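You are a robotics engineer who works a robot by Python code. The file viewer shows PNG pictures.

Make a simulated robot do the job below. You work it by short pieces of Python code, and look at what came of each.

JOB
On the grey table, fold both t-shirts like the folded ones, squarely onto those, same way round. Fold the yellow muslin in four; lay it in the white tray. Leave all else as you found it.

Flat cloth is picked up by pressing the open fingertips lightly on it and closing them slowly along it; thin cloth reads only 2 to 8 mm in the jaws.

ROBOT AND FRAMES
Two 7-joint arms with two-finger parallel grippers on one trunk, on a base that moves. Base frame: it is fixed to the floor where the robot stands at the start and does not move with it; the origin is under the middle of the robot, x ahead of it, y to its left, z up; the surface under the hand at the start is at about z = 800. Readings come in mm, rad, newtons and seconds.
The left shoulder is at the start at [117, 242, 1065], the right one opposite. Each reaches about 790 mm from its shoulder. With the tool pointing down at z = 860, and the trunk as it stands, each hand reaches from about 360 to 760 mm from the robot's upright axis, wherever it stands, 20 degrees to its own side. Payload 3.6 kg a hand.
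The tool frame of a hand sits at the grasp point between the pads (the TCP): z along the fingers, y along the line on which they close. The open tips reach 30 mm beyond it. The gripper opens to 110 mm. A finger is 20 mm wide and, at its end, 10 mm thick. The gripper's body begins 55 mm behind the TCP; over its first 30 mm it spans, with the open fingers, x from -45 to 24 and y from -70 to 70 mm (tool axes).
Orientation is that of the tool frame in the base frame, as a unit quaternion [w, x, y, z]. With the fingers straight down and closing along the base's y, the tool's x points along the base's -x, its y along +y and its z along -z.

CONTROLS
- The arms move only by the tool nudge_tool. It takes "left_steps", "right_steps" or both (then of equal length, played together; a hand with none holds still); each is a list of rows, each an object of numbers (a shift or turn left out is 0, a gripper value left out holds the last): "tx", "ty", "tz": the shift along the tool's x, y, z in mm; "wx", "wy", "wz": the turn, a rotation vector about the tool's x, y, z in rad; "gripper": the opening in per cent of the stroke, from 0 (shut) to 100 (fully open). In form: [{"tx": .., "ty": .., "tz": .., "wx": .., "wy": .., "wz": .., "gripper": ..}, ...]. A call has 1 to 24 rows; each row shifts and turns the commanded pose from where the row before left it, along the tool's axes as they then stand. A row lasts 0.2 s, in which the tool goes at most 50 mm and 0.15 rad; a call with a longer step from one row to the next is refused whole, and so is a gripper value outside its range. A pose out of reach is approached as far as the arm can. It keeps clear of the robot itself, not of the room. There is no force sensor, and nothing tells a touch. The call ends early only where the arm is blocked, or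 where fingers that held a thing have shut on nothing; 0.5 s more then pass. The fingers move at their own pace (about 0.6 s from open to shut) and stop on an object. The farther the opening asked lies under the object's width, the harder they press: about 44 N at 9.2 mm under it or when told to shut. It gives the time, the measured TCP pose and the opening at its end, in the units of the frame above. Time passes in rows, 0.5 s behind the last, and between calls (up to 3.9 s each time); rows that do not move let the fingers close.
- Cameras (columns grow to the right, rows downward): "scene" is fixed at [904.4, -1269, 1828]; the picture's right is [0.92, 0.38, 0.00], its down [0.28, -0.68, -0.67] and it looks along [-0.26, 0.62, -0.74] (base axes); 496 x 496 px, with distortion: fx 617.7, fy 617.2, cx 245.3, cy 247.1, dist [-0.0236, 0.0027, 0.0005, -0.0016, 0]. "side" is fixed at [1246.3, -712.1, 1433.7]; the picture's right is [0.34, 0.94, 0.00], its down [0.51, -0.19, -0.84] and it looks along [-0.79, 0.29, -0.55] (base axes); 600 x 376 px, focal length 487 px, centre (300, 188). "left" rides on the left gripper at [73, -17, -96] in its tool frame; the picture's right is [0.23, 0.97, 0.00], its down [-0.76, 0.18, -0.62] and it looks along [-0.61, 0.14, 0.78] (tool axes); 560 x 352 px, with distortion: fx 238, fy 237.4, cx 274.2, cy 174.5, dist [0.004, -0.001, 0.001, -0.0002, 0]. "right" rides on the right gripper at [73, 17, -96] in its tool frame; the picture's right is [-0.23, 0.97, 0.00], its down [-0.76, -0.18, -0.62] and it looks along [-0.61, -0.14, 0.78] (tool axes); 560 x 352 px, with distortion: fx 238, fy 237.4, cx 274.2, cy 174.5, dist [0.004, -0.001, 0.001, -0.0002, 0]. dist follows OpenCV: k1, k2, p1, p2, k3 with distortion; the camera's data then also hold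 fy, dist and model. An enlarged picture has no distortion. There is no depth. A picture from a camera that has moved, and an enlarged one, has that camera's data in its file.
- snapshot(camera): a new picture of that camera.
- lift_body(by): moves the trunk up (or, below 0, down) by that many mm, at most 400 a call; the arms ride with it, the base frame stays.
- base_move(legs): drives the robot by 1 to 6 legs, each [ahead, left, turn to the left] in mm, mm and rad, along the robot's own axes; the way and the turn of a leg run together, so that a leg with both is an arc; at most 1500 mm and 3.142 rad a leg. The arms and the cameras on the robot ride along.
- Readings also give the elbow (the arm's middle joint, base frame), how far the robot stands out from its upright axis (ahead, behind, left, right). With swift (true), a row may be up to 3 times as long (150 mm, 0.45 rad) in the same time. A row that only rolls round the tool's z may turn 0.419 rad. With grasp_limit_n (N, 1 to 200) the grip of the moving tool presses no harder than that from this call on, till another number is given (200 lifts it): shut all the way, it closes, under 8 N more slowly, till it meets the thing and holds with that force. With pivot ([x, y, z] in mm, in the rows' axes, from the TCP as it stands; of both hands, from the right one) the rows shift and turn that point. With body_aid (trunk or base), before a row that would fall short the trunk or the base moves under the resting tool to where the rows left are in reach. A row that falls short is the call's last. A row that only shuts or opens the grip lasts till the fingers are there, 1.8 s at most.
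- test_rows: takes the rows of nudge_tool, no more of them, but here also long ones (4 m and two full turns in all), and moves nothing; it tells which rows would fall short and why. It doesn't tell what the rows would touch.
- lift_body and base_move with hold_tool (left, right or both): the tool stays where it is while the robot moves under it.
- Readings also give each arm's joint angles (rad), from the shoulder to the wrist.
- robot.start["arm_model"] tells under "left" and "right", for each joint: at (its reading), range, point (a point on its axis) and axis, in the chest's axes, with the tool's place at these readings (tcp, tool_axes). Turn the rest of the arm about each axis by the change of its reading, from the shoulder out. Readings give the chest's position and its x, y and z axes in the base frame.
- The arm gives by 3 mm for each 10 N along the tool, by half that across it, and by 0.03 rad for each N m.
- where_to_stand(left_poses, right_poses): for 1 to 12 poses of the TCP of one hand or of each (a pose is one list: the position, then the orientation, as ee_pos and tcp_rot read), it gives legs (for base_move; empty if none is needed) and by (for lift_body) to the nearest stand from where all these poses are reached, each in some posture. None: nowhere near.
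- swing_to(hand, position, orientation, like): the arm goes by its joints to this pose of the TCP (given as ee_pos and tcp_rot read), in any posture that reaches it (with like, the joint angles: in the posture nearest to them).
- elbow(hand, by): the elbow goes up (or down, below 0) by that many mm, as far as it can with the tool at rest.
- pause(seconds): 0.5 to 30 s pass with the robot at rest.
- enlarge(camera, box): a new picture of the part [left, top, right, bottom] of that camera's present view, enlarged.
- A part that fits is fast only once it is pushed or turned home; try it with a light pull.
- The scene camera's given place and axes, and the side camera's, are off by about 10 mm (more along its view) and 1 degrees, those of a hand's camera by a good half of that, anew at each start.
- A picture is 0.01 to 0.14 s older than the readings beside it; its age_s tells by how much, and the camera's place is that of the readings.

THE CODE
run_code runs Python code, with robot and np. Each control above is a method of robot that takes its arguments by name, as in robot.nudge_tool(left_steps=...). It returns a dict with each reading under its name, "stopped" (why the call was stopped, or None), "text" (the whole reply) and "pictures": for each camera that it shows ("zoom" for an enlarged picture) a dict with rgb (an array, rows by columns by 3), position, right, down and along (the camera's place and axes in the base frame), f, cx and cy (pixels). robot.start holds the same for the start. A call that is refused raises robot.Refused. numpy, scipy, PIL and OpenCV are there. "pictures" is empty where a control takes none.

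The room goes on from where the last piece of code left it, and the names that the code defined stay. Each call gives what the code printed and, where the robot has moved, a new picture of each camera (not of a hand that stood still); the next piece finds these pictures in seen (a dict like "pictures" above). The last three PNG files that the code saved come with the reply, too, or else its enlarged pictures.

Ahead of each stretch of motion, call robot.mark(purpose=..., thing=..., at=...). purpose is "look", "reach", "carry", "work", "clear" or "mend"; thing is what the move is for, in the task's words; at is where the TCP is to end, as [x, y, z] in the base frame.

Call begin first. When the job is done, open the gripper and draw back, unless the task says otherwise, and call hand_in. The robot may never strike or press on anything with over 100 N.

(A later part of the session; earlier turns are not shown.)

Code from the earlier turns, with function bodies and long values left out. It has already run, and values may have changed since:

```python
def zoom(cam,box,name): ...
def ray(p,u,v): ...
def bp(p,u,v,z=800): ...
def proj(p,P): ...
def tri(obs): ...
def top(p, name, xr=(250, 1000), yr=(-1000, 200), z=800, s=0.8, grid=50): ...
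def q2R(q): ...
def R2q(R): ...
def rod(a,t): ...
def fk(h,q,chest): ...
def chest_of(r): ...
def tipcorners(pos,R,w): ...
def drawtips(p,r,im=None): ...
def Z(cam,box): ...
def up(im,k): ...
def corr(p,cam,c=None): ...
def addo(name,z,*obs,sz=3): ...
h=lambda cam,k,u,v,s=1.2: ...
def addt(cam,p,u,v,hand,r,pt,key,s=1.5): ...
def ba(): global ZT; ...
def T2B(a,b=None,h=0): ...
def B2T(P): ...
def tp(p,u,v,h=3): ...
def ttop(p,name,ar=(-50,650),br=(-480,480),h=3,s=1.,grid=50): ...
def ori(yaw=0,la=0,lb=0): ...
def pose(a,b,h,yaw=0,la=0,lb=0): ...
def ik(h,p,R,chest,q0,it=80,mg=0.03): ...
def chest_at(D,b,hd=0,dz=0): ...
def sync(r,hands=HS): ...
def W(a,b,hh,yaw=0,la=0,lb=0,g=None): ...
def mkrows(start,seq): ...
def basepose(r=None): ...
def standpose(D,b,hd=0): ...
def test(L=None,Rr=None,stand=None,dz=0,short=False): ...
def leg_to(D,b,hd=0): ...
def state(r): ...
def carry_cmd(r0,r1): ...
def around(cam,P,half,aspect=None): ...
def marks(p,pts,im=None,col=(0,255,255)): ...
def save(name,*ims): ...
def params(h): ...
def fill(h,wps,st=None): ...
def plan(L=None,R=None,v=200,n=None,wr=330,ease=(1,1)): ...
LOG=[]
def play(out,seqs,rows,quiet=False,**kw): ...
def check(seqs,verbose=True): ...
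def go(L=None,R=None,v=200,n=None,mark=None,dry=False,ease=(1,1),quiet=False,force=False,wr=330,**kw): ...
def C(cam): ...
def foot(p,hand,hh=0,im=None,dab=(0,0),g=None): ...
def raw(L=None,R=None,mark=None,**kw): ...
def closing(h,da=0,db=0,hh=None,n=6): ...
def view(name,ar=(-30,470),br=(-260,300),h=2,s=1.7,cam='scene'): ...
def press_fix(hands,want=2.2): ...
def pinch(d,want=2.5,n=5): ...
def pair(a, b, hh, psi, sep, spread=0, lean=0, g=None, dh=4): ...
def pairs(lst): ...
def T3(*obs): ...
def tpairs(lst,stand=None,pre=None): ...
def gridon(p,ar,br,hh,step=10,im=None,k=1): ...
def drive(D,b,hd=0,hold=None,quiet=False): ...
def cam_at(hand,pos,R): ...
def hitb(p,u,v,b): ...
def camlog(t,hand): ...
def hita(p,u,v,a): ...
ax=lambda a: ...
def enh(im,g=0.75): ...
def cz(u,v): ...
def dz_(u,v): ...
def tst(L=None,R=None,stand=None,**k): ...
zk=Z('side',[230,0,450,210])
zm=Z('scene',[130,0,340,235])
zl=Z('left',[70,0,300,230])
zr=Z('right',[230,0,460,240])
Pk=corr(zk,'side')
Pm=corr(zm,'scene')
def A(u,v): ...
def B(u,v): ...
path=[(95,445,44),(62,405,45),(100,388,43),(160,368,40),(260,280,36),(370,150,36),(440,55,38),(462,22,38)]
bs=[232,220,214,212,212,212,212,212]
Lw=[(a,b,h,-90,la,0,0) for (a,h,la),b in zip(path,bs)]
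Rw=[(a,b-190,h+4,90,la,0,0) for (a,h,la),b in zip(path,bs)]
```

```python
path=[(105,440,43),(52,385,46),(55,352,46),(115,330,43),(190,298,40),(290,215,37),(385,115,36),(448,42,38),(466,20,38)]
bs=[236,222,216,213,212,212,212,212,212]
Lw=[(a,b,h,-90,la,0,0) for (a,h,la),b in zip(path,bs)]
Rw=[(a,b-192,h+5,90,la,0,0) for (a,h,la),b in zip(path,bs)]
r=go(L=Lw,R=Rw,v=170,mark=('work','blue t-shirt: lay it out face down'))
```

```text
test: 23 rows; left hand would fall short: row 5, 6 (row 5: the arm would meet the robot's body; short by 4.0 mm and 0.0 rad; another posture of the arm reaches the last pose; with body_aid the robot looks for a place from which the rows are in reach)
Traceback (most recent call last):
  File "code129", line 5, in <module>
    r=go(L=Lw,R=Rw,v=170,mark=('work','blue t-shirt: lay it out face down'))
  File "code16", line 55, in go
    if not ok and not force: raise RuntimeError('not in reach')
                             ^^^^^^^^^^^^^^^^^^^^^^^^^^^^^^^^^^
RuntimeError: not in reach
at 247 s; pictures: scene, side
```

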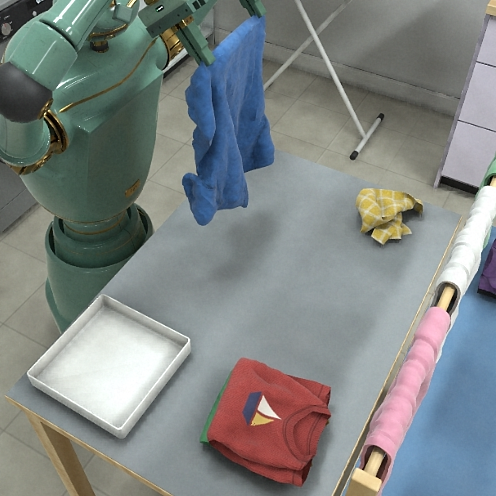

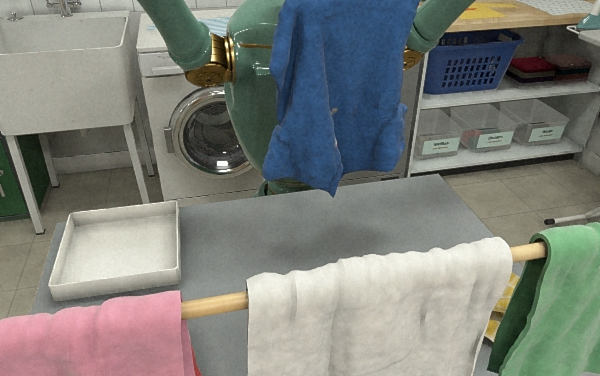

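```python
path=[(110,440,40),(64,385,38),(66,352,36),(120,330,35),(190,298,35),(290,215,35),(385,115,36),(448,42,38),(466,20,38)]
Lw=[(a,b,h,-90,la,0,0) for (a,h,la),b in zip(path,bs)]
Rw=[(a,b-192,h+5,90,la,0,0) for (a,h,la),b in zip(path,bs)]
r=go(L=Lw,R=Rw,v=170,mark=('work','blue t-shirt: lay it out face down'))
```

```text
22 rows
t=251.5 base D=318 b=153 hd=-0.3 chest z=1069
 left tip [464.9 208.3  21.6] err [-1.1 -3.3  1.6] rot 0.012 grip 2.4 elbow [108. 398. 201.] q [ 1.62  0.11 -1.37  0.93  1.16 -1.32 -0.29]
 right tip [465.7  23.8  27.3] err [-0.2  3.5  2.4] rot 0.009 grip 3.2 elbow [  99. -152.  203.] q [ 1.62  0.29 -1.36  1.06  1.2  -1.32 -0.35]
at 252 s; pictures: scene, right, left, side
```

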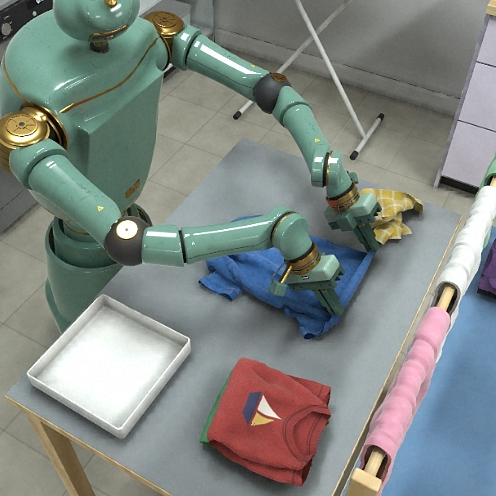

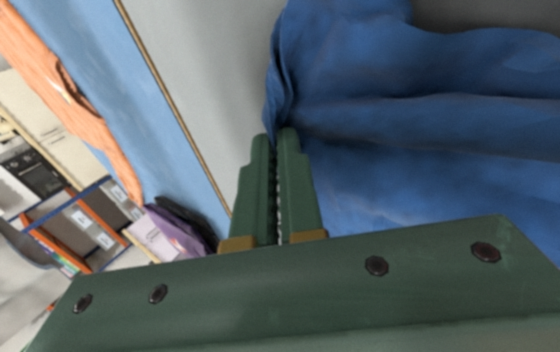

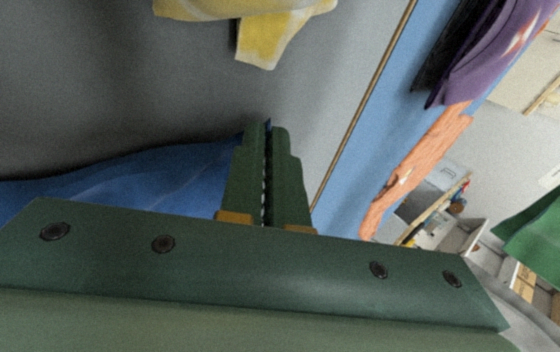

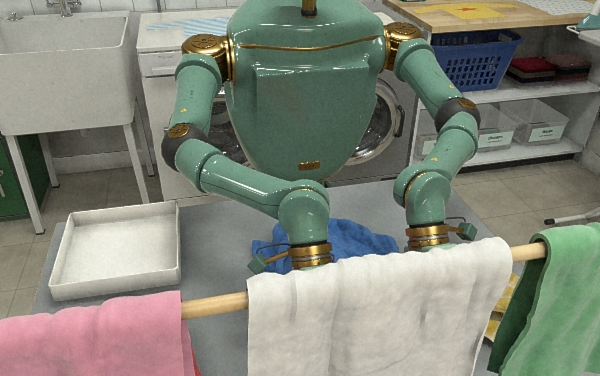

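```python
zm=Z('scene',[185,195,395,350]); zk=Z('side',[240,200,410,290])
save('z1',up(enh(zm['rgb'],0.7),2.2))
save('z2',up(enh(zk['rgb'],0.6),2))
```

```text
at 252 s; pictures: z1.png, z2.png
```

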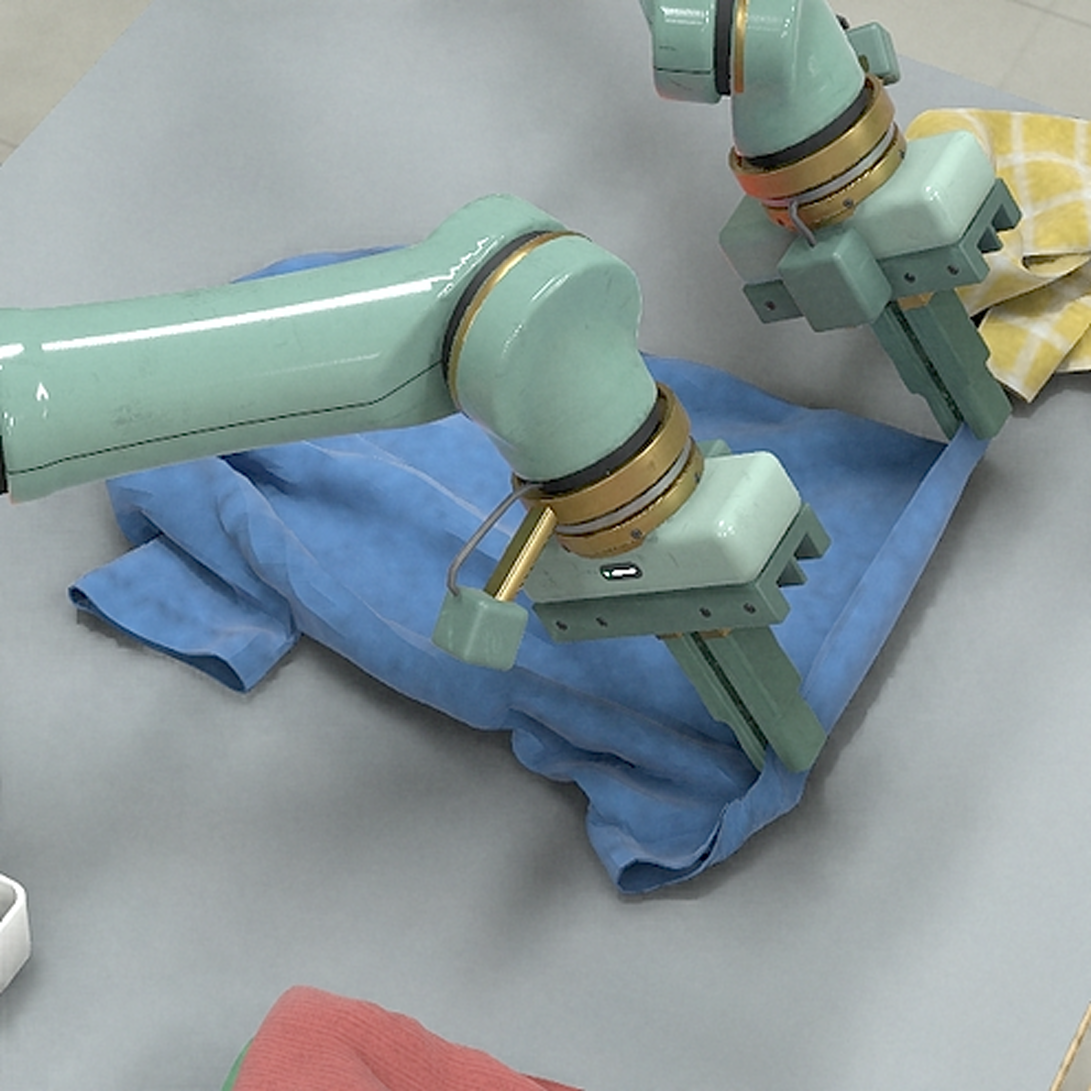

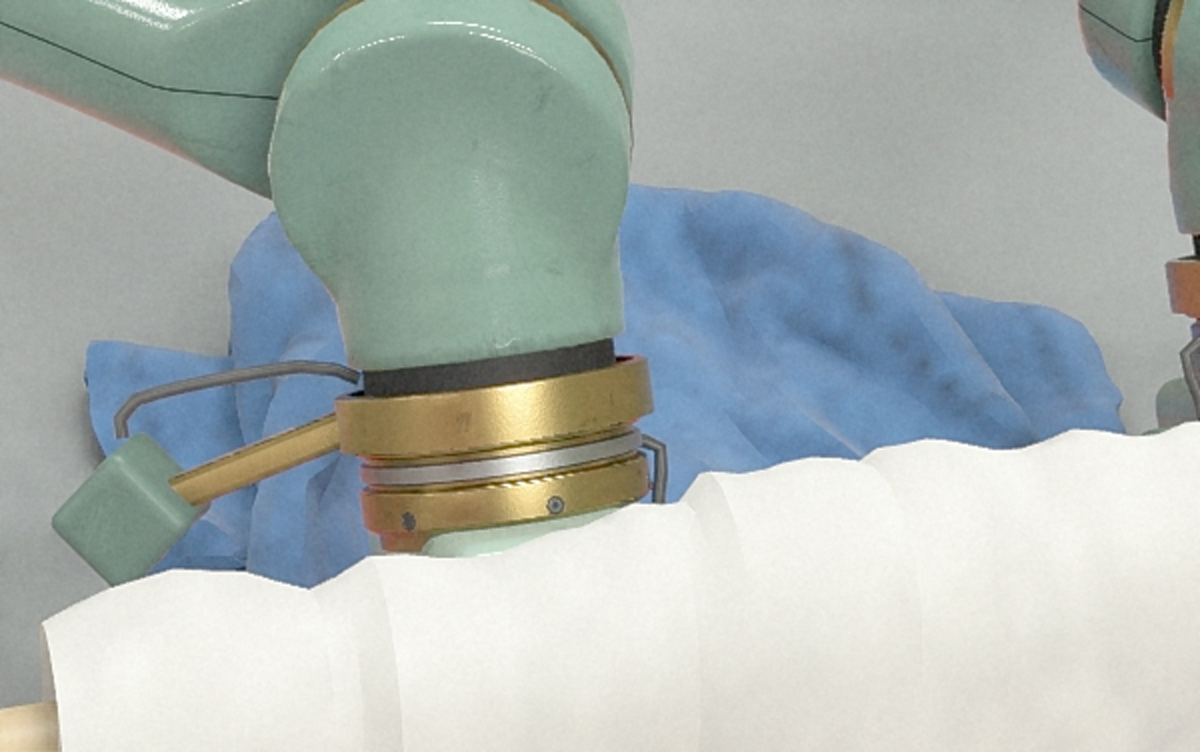

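```python
Pm=corr(zm,'scene')
for nm,(u,v) in dict(corner=(625,892),c2=(588,820),hem1=(700,868),hem2=(790,812),cuffA=(70,592),cuffB=(245,693),arm=(298,635),sh=(108,482)).items(): print(nm,tp(Pm,u/2.2,v/2.2,3))
r=go(R=[(467,24,22,90,38,0,22),(466,15,45,92,35,0,30),(440,-35,120,100,20,0,34)],v=170,mark=('reach','blue t-shirt: true hem corner'))
zm=Z('scene',[185,195,395,350]); zk=Z('side',[240,200,410,290])
save('z1',up(enh(zm['rgb'],0.7),2.2))
save('z2',up(enh(zk['rgb'],0.6),2))
```

```text
corner [432.5 -63.3   3. ]
c2 [405.4 -40.2   3. ]
hem1 [452.9 -39.    3. ]
hem2 [472.5   2.4   3. ]
cuffA [168.7 -43.7   3. ]
cuffB [257.9 -53.    3. ]
arm [261.8 -16.5   3. ]
sh [150.4  15.5   3. ]
6 rows
t=253.4 base D=318 b=153 hd=-0.3 chest z=1069
 left tip [465.1 212.6  20. ] err [-0.9  0.7  0.1] rot 0.003 grip 2.4 elbow [107. 399. 201.] q [ 1.62  0.12 -1.37  0.93  1.16 -1.33 -0.28]
 right tip [439.7 -33.9 119.7] err [-0.2  1.1 -0.3] rot 0.001 grip 35.2 elbow [ 105. -151.  267.] q [ 1.82  0.28 -1.22  0.84  1.72 -1.82 -0.66]
at 253 s; pictures: scene, right, left, side, z1.png, z2.png
```

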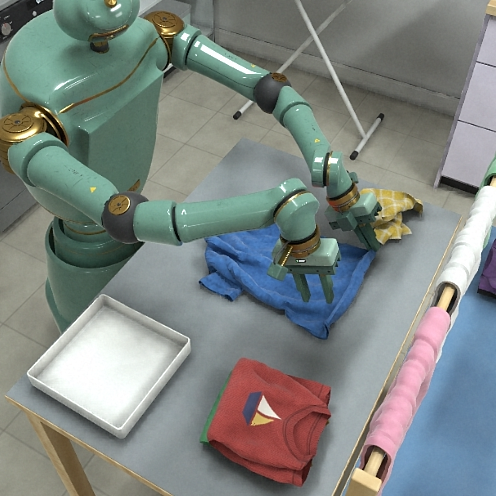

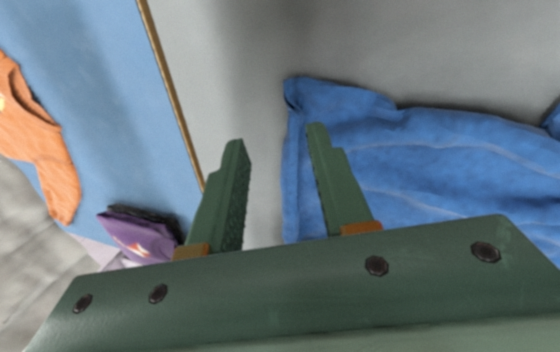

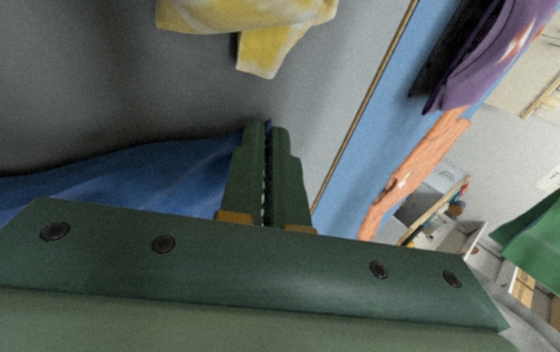

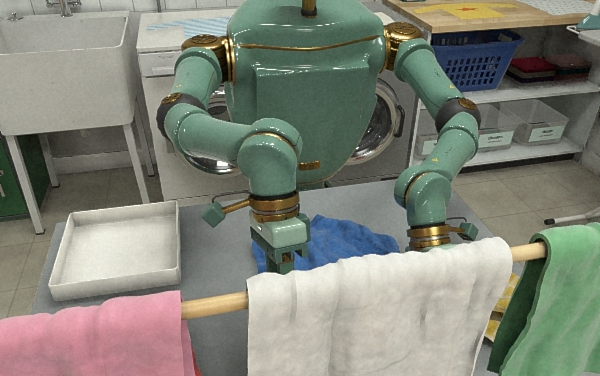

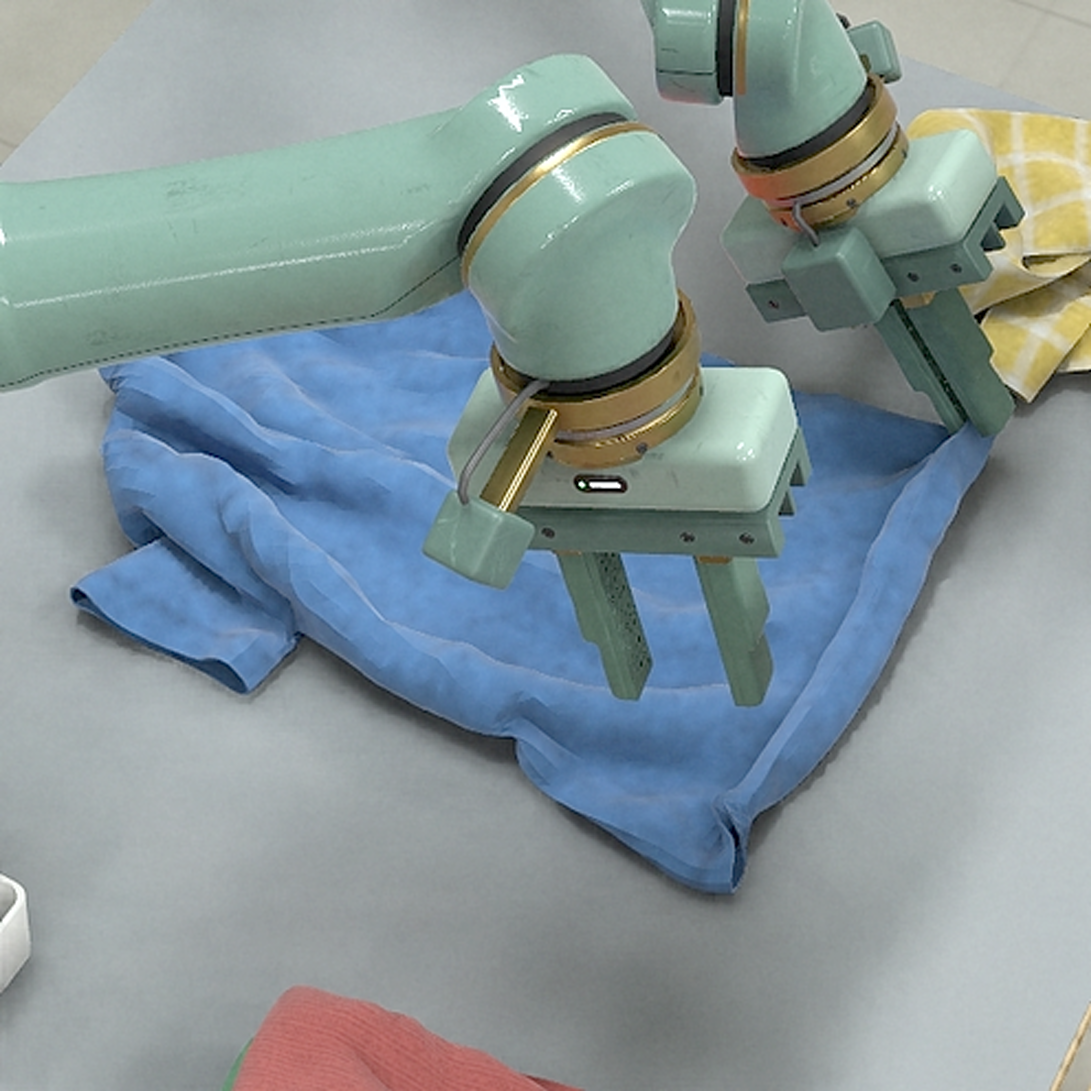

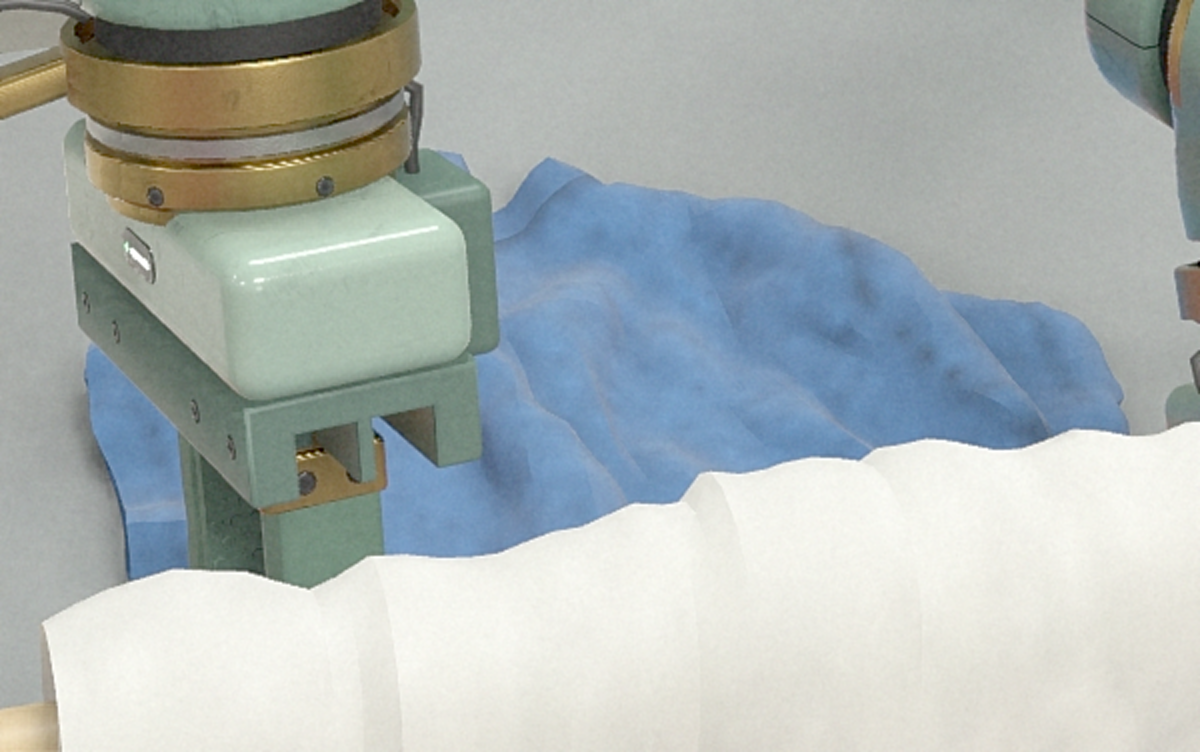

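```python
Pm=corr(zm,'scene'); Pk=corr(zk,'side')
for nm,(u,v) in dict(corner=(735,892),c2=(520,770),hemL=(985,440),cuffA=(70,592),cuffB=(245,693),arm=(298,635),sh=(108,482),col=(100,370)).items(): print(nm,tp(Pm,u/2.2,v/2.2,3))
for nm,(u,v) in dict(colL=(550,158),colR=(460,155),shL=(760,200),shL2=(890,250),root=(945,292),slv=(1060,305),slv2=(1120,390),cuffA=(90,345)).items(): print(nm,tp(Pk,u/2,v/2,4))
import io,contextlib,re
for i,r_ in enumerate(LOG[:13]):
    s=io.StringIO()
    with contextlib.redirect_stdout(s): state(r_)
    L_=s.getvalue().splitlines()
    print(i,L_[0][:34],*[re.sub(r'err.*grip','g',x).split('elbow')[0] for x in L_[1:3]])
```

```text
corner [469.2 -42.4   3. ]
c2 [371.5 -32.    3. ]
hemL [466.8 224.6   3. ]
cuffA [168.7 -43.7   3. ]
cuffB [257.9 -53.    3. ]
arm [261.8 -16.5   3. ]
sh [150.4  15.5   3. ]
col [112.7  69.4   3. ]
colL [104.7 105.8   4. ]
colR [96.8 78.9  4. ]
shL [140.1 162.7   4. ]
shL2 [172.6 193.1   4. ]
root [195.2 202.1   4. ]
slv [208.6 232.8   4. ]
slv2 [248.3 234.9   4. ]
cuffA [161.9 -47.    4. ]
0 t=5.9 base D=310 b=15 hd=0.5 chest  left tip [  44.8 -119.3   29.5] g 33.6   right tip [ 303.8 -200.6   30.5] g 41.6 
1 t=7.4 base D=310 b=15 hd=0.3 chest  left tip [  44.3 -116.4   -0.5] g 33.6   right tip [ 307.9 -194.2    5.5] g 38.8 
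2 t=8.9 base D=310 b=15 hd=0.3 chest  left tip [  45.1 -109.    -0.6] g 2.0   right tip [ 308.1 -186.5    6. ] g 2.8 
3 t=12.3 base D=310 b=15 hd=0.5 ches  left tip [ 44.8 -16.7  17.3] g 2.0   right tip [303.7  47.9  23.2] g 2.8 
4 t=14.0 base D=311 b=15 hd=0.5 ches  left tip [44.7 37.6 49.9] g 28.0   right tip [292.1  57.9  62.9] g 28.0 
5 t=17.2 base D=310 b=15 hd=0.5 ches  left tip [303.6 228.5  30.2] g 39.2   right tip [ 44.5 153.7  35.5] g 30.8 
6 t=18.7 base D=310 b=15 hd=0.5 ches  left tip [305.1 232.5  -1.4] g 28.8   right tip [ 45.3 148.2   3.3] g 28.0 
7 t=20.3 base D=310 b=15 hd=0.5 ches  left tip [305.2 220.3  -1.5] g 2.4   right tip [ 43.9 136.3   2.5] g 2.4 
8 t=24.5 base D=310 b=15 hd=0.5 ches  left tip [305.  -32.9  23.2] g 2.0   right tip [45.5 42.4 20.9] g 2.4 
9 t=26.2 base D=310 b=15 hd=0.5 ches  left tip [289.3 -32.3  63. ] g 28.4   right tip [44.8 -2.1 55.1] g 27.6 
10 t=30.3 base D=310 b=15 hd=0.5 ches  left tip [21.8 74.  32.8] g 28.4   right tip [ 21.8 -42.3  37.1] g 30.4 
11 t=32.2 base D=310 b=15 hd=0.5 ches  left tip [21.1 68.2  1. ] g 28.4   right tip [ 23.4 -44.9   4.4] g 28.0 
12 t=33.7 base D=311 b=15 hd=0.5 ches  left tip [32.5 68.   1.3] g 3.6   right tip [ 33.5 -45.2   5. ] g 3.2
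at 253 s; pictures: none, as the robot has not moved
```

```python
Lw=[(470,213,11,-90,38,0,8),(484,213,13,-90,38,0,24),(488,215,40,-88,38,0,30),(400,228,105,-65,25,0,32),(290,240,110,-35,8,0,32),(222,245,70,-12,0,0,32)]
Rw=[(425,-36,124,97,19,0,34),(395,-38,128,88,16,0,34),(350,-40,128,72,12,0,33),(290,-42,118,48,7,0,32),(225,-43,92,18,2,0,32),(186,-42,48,-4,0,2,32)]
r=go(L=Lw,R=Rw,v=200,mark=('reach','blue t-shirt sleeves','left'))
zl=Z('left',[130,10,430,220]); zr=Z('right',[130,10,430,220])
save('z2',up(enh(zl['rgb'],0.6),1.7),up(enh(zr['rgb'],0.7),1.7))
view('t1',ar=(40,540),br=(-160,340),s=2)
```

```text
19 rows
t=257.7 base D=318 b=153 hd=-0.3 chest z=1070
 left tip [221.8 245.4  70.1] err [-0.2  0.6  0.1] rot 0.004 grip 31.2 elbow [ 93. 505. 274.] q [ 1.87  0.46 -1.52  1.67  2.25 -1.99  1.66]
 right tip [186.7 -41.1  48.2] err [0.6 1.  0.2] rot 0.005 grip 32.0 elbow [  34. -295.  291.] q [ 1.96  0.8  -1.71  1.93  2.18 -1.75  1.73]
at 258 s; pictures: scene, right, left, side, z2.png, t1.png
```

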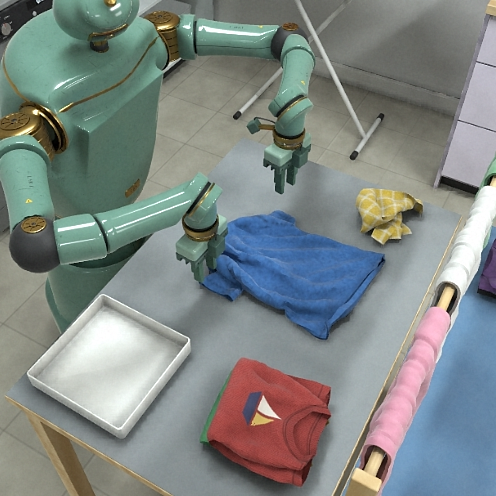

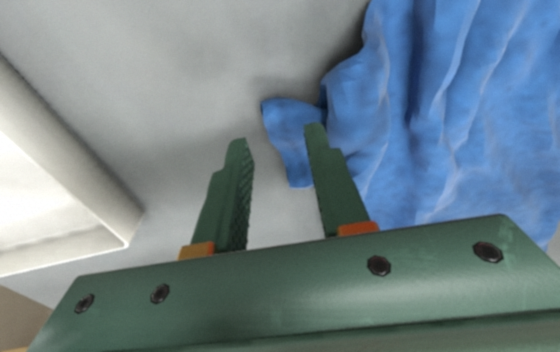

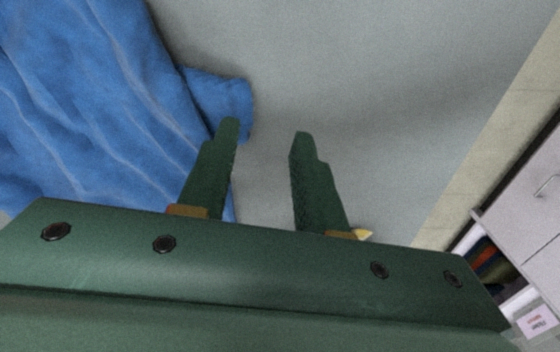

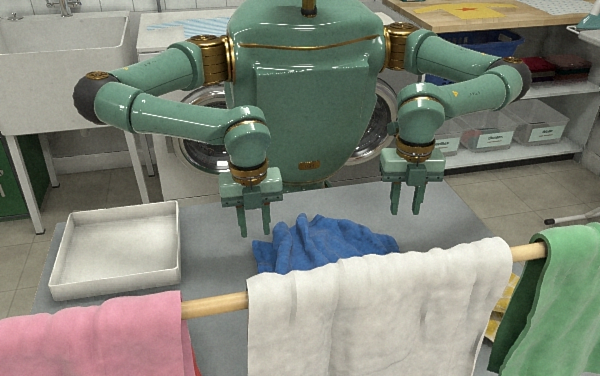

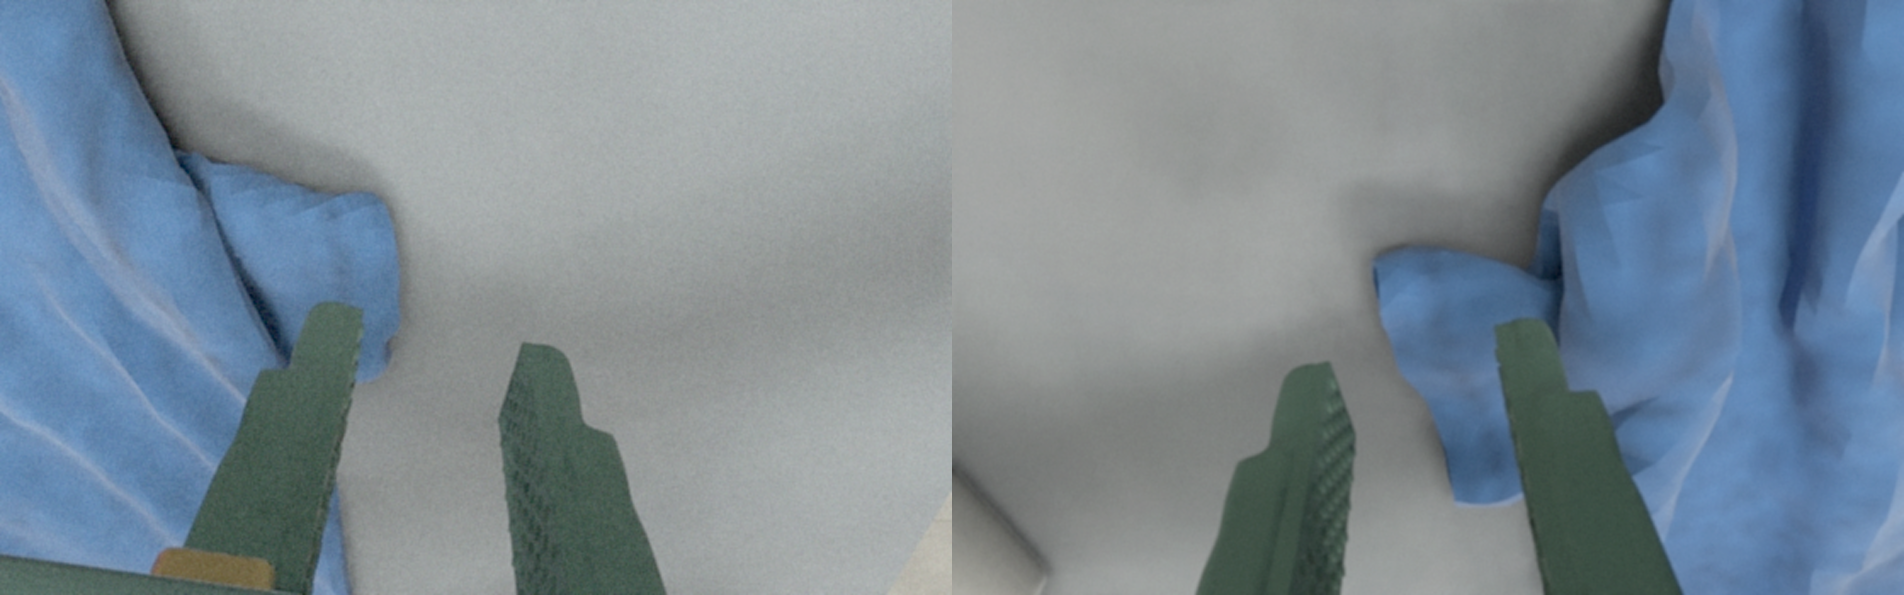

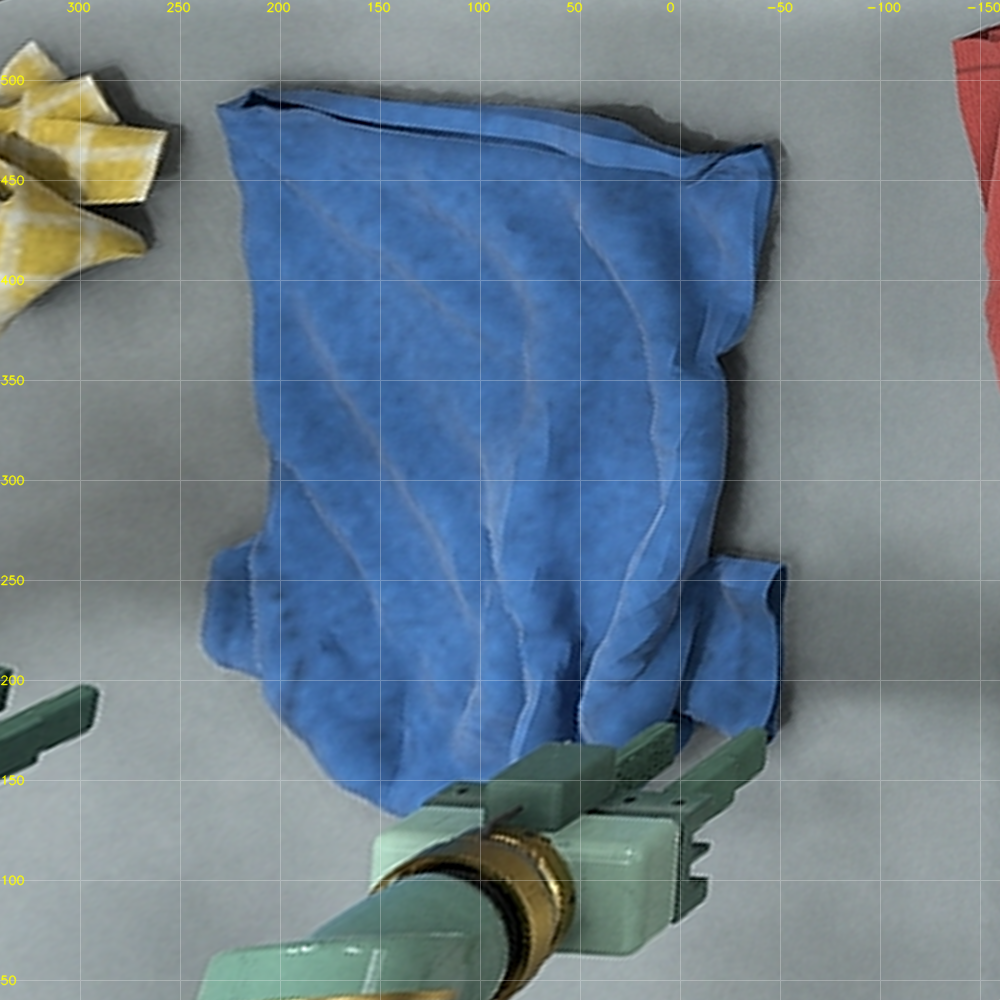

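```python
zl=Z('left',[165,50,285,160]); zr=Z('right',[230,80,350,200]); zk=Z('side',[365,222,410,258])
Pl=corr(zl,'left');Pr=corr(zr,'right')
i1=gridon(Pl,(180,280),(190,260),3,step=10,im=up(enh(zl['rgb'],0.6),1.7),k=1.7)
i2=gridon(Pr,(150,270),(-70,10),3,step=10,im=up(enh(zr['rgb'],0.7),1.7),k=1.7)
save('z2',i1,i2); save('z3',up(enh(zk['rgb'],0.6),1.5))
```

```text
at 258 s; pictures: z2.png, z3.png
```

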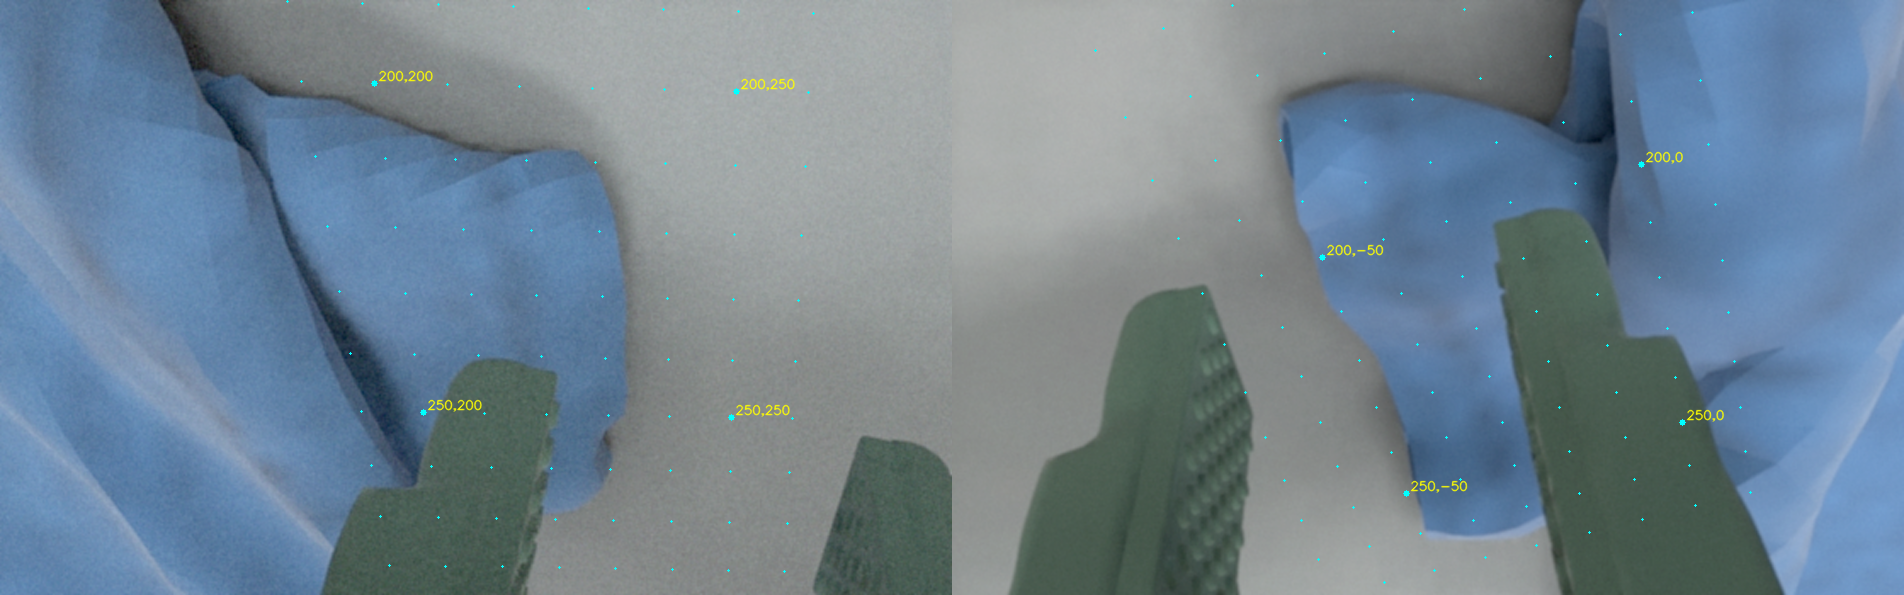

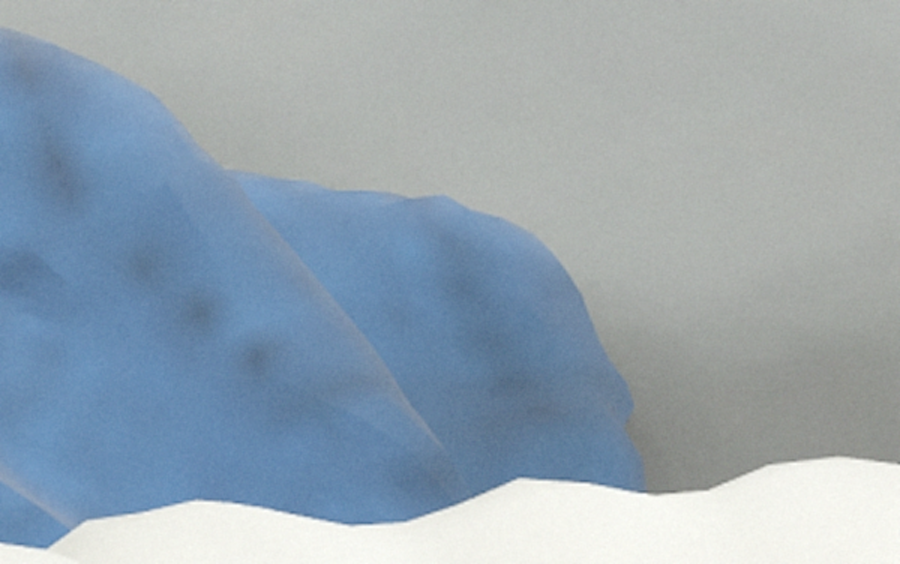

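```python
r=go(L=[(225,230,32,-5,0,-2,29),(226,225,-2.5,-2,0,-3,28)],R=[(185,-41.5,25,-2,0,3,30),(185,-41,2,-1,0,3,30)],v=100,mark=('reach','blue t-shirt sleeves','left'))
zl=Z('left',[170,40,390,200]); zr=Z('right',[170,40,390,200])
save('z2',up(enh(zl['rgb'],0.6),1.6),up(enh(zr['rgb'],0.7),1.6))
```

```text
6 rows
t=259.4 base D=318 b=153 hd=-0.3 chest z=1071
 left tip [225.4 225.3  -0.7] err [-0.5  0.4  1.8] rot 0.005 grip 28.4 elbow [ 94. 495. 228.] q [ 1.71  0.43 -1.54  1.62  2.04 -1.81  1.73]
 right tip [185.6 -40.4   5.4] err [0.5 0.5 3.4] rot 0.006 grip 29.2 elbow [  34. -297.  262.] q [ 1.85  0.81 -1.71  1.93  2.05 -1.67  1.64]
at 259 s; pictures: scene, right, left, side, z2.png
```

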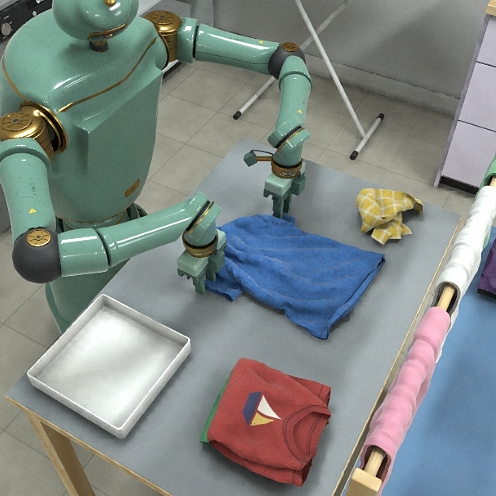

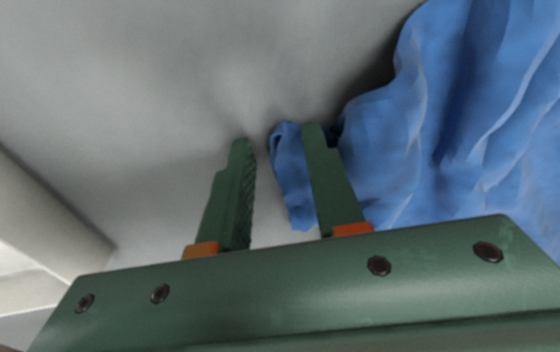

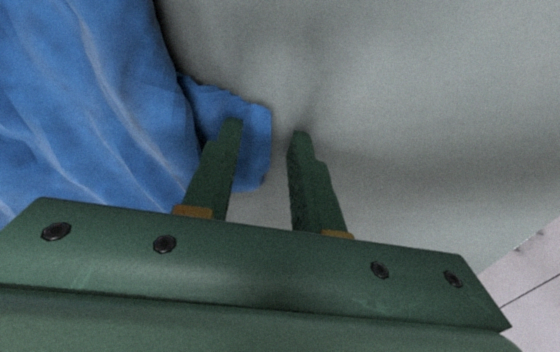

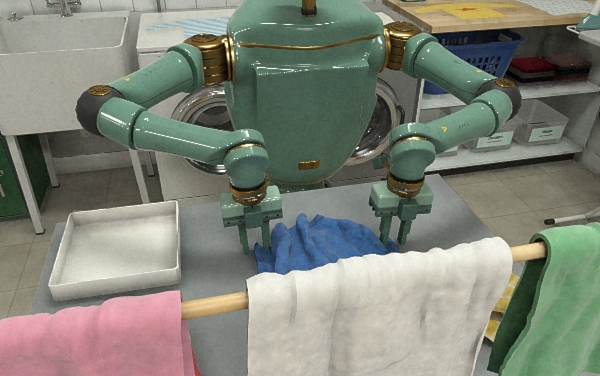

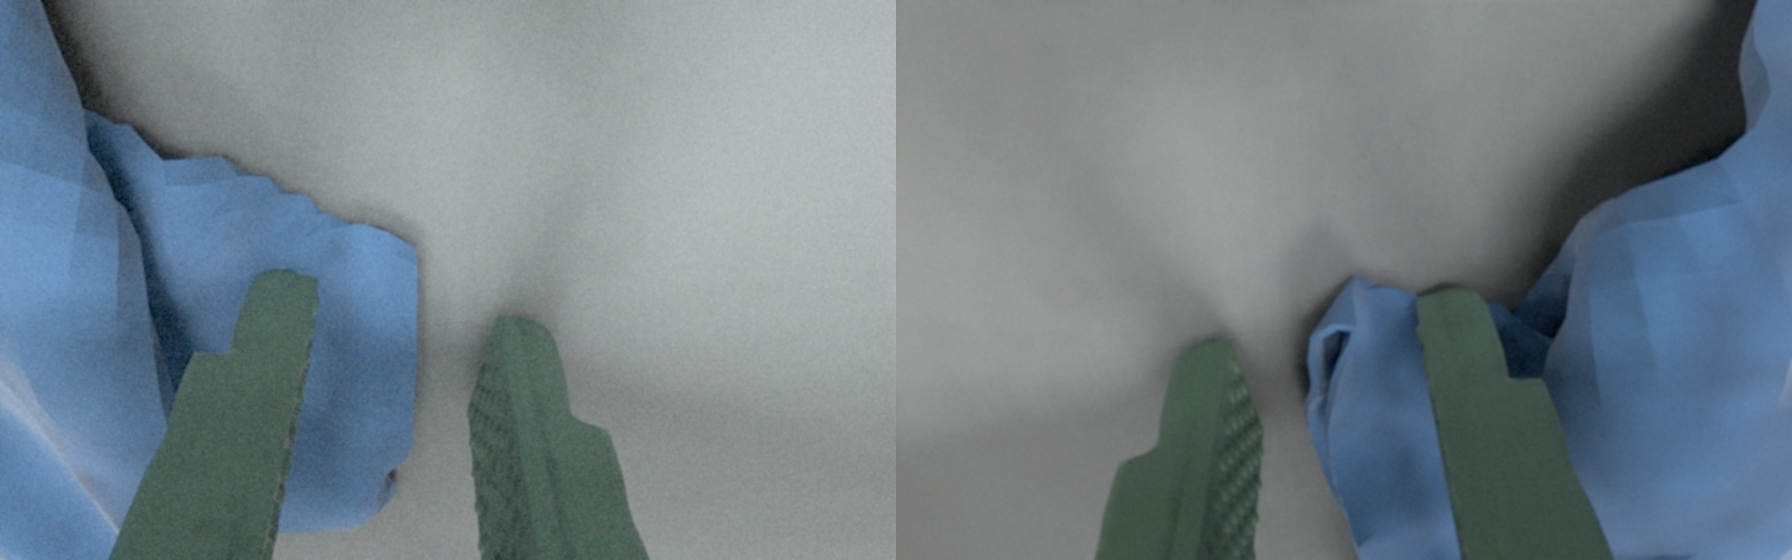

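```python
F=(0.17,0.33,0.5,0.67,0.83,1.0,1.0)
r=raw(L=[(226,225-9*f,-2.8,-2,0,-3,28*(1-f)) for f in F],R=[(185,-41+8*f,2.6,-1,0,3,30*(1-f)) for f in F],mark=('reach','blue t-shirt sleeves','left'))
if min(r['left_gripper_width'],r['right_gripper_width'])>1:
    r=go(L=[(222,222,18,-4,0,-3,0),(200,255,42,-14,0,-5,0),(175,275,38,-22,0,-6,0),(160,283,24,-25,0,-6,0)],
         R=[(184,-41,23,2,0,3,0),(175,-75,47,13,0,5,0),(160,-92,43,22,0,6,0),(150,-97,29,25,0,6,0)],v=110,mark=('work','blue t-shirt: spread it by the sleeves','left'))
view('t1',ar=(0,500),br=(-160,340),s=2)
zk=Z('side',[215,180,455,300]); save('z3',up(enh(zk['rgb'],0.6),2.5))
```

```text
7 rows
t=261.1 base D=318 b=153 hd=-0.3 chest z=1071
 left tip [225.9 217.   -0.8] err [-0.1  1.2  1.9] rot 0.006 grip 2.4 elbow [ 96. 488. 228.] q [ 1.72  0.41 -1.54  1.61  2.04 -1.81  1.74]
 right tip [185.4 -33.3   5.6] err [ 0.1 -0.3  3. ] rot 0.009 grip 2.4 elbow [  37. -292.  264.] q [ 1.85  0.79 -1.71  1.93  2.04 -1.67  1.66]
10 rows
t=263.7 base D=318 b=153 hd=-0.3 chest z=1070
 left tip [159.9 283.7  24.1] err [0.  0.8 0.1] rot 0.010 grip 2.4 elbow [ 52. 576. 228.] q [ 1.68  0.72 -1.44  2.01  2.09 -1.86  1.45]
 right tip [150.1 -96.4  29.2] err [0.1 0.7 0.2] rot 0.003 grip 2.4 elbow [ -25. -349.  261.] q [ 1.83  1.06 -1.61  2.09  2.12 -1.74  1.11]
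at 264 s; pictures: scene, right, left, side, t1.png, z3.png
```

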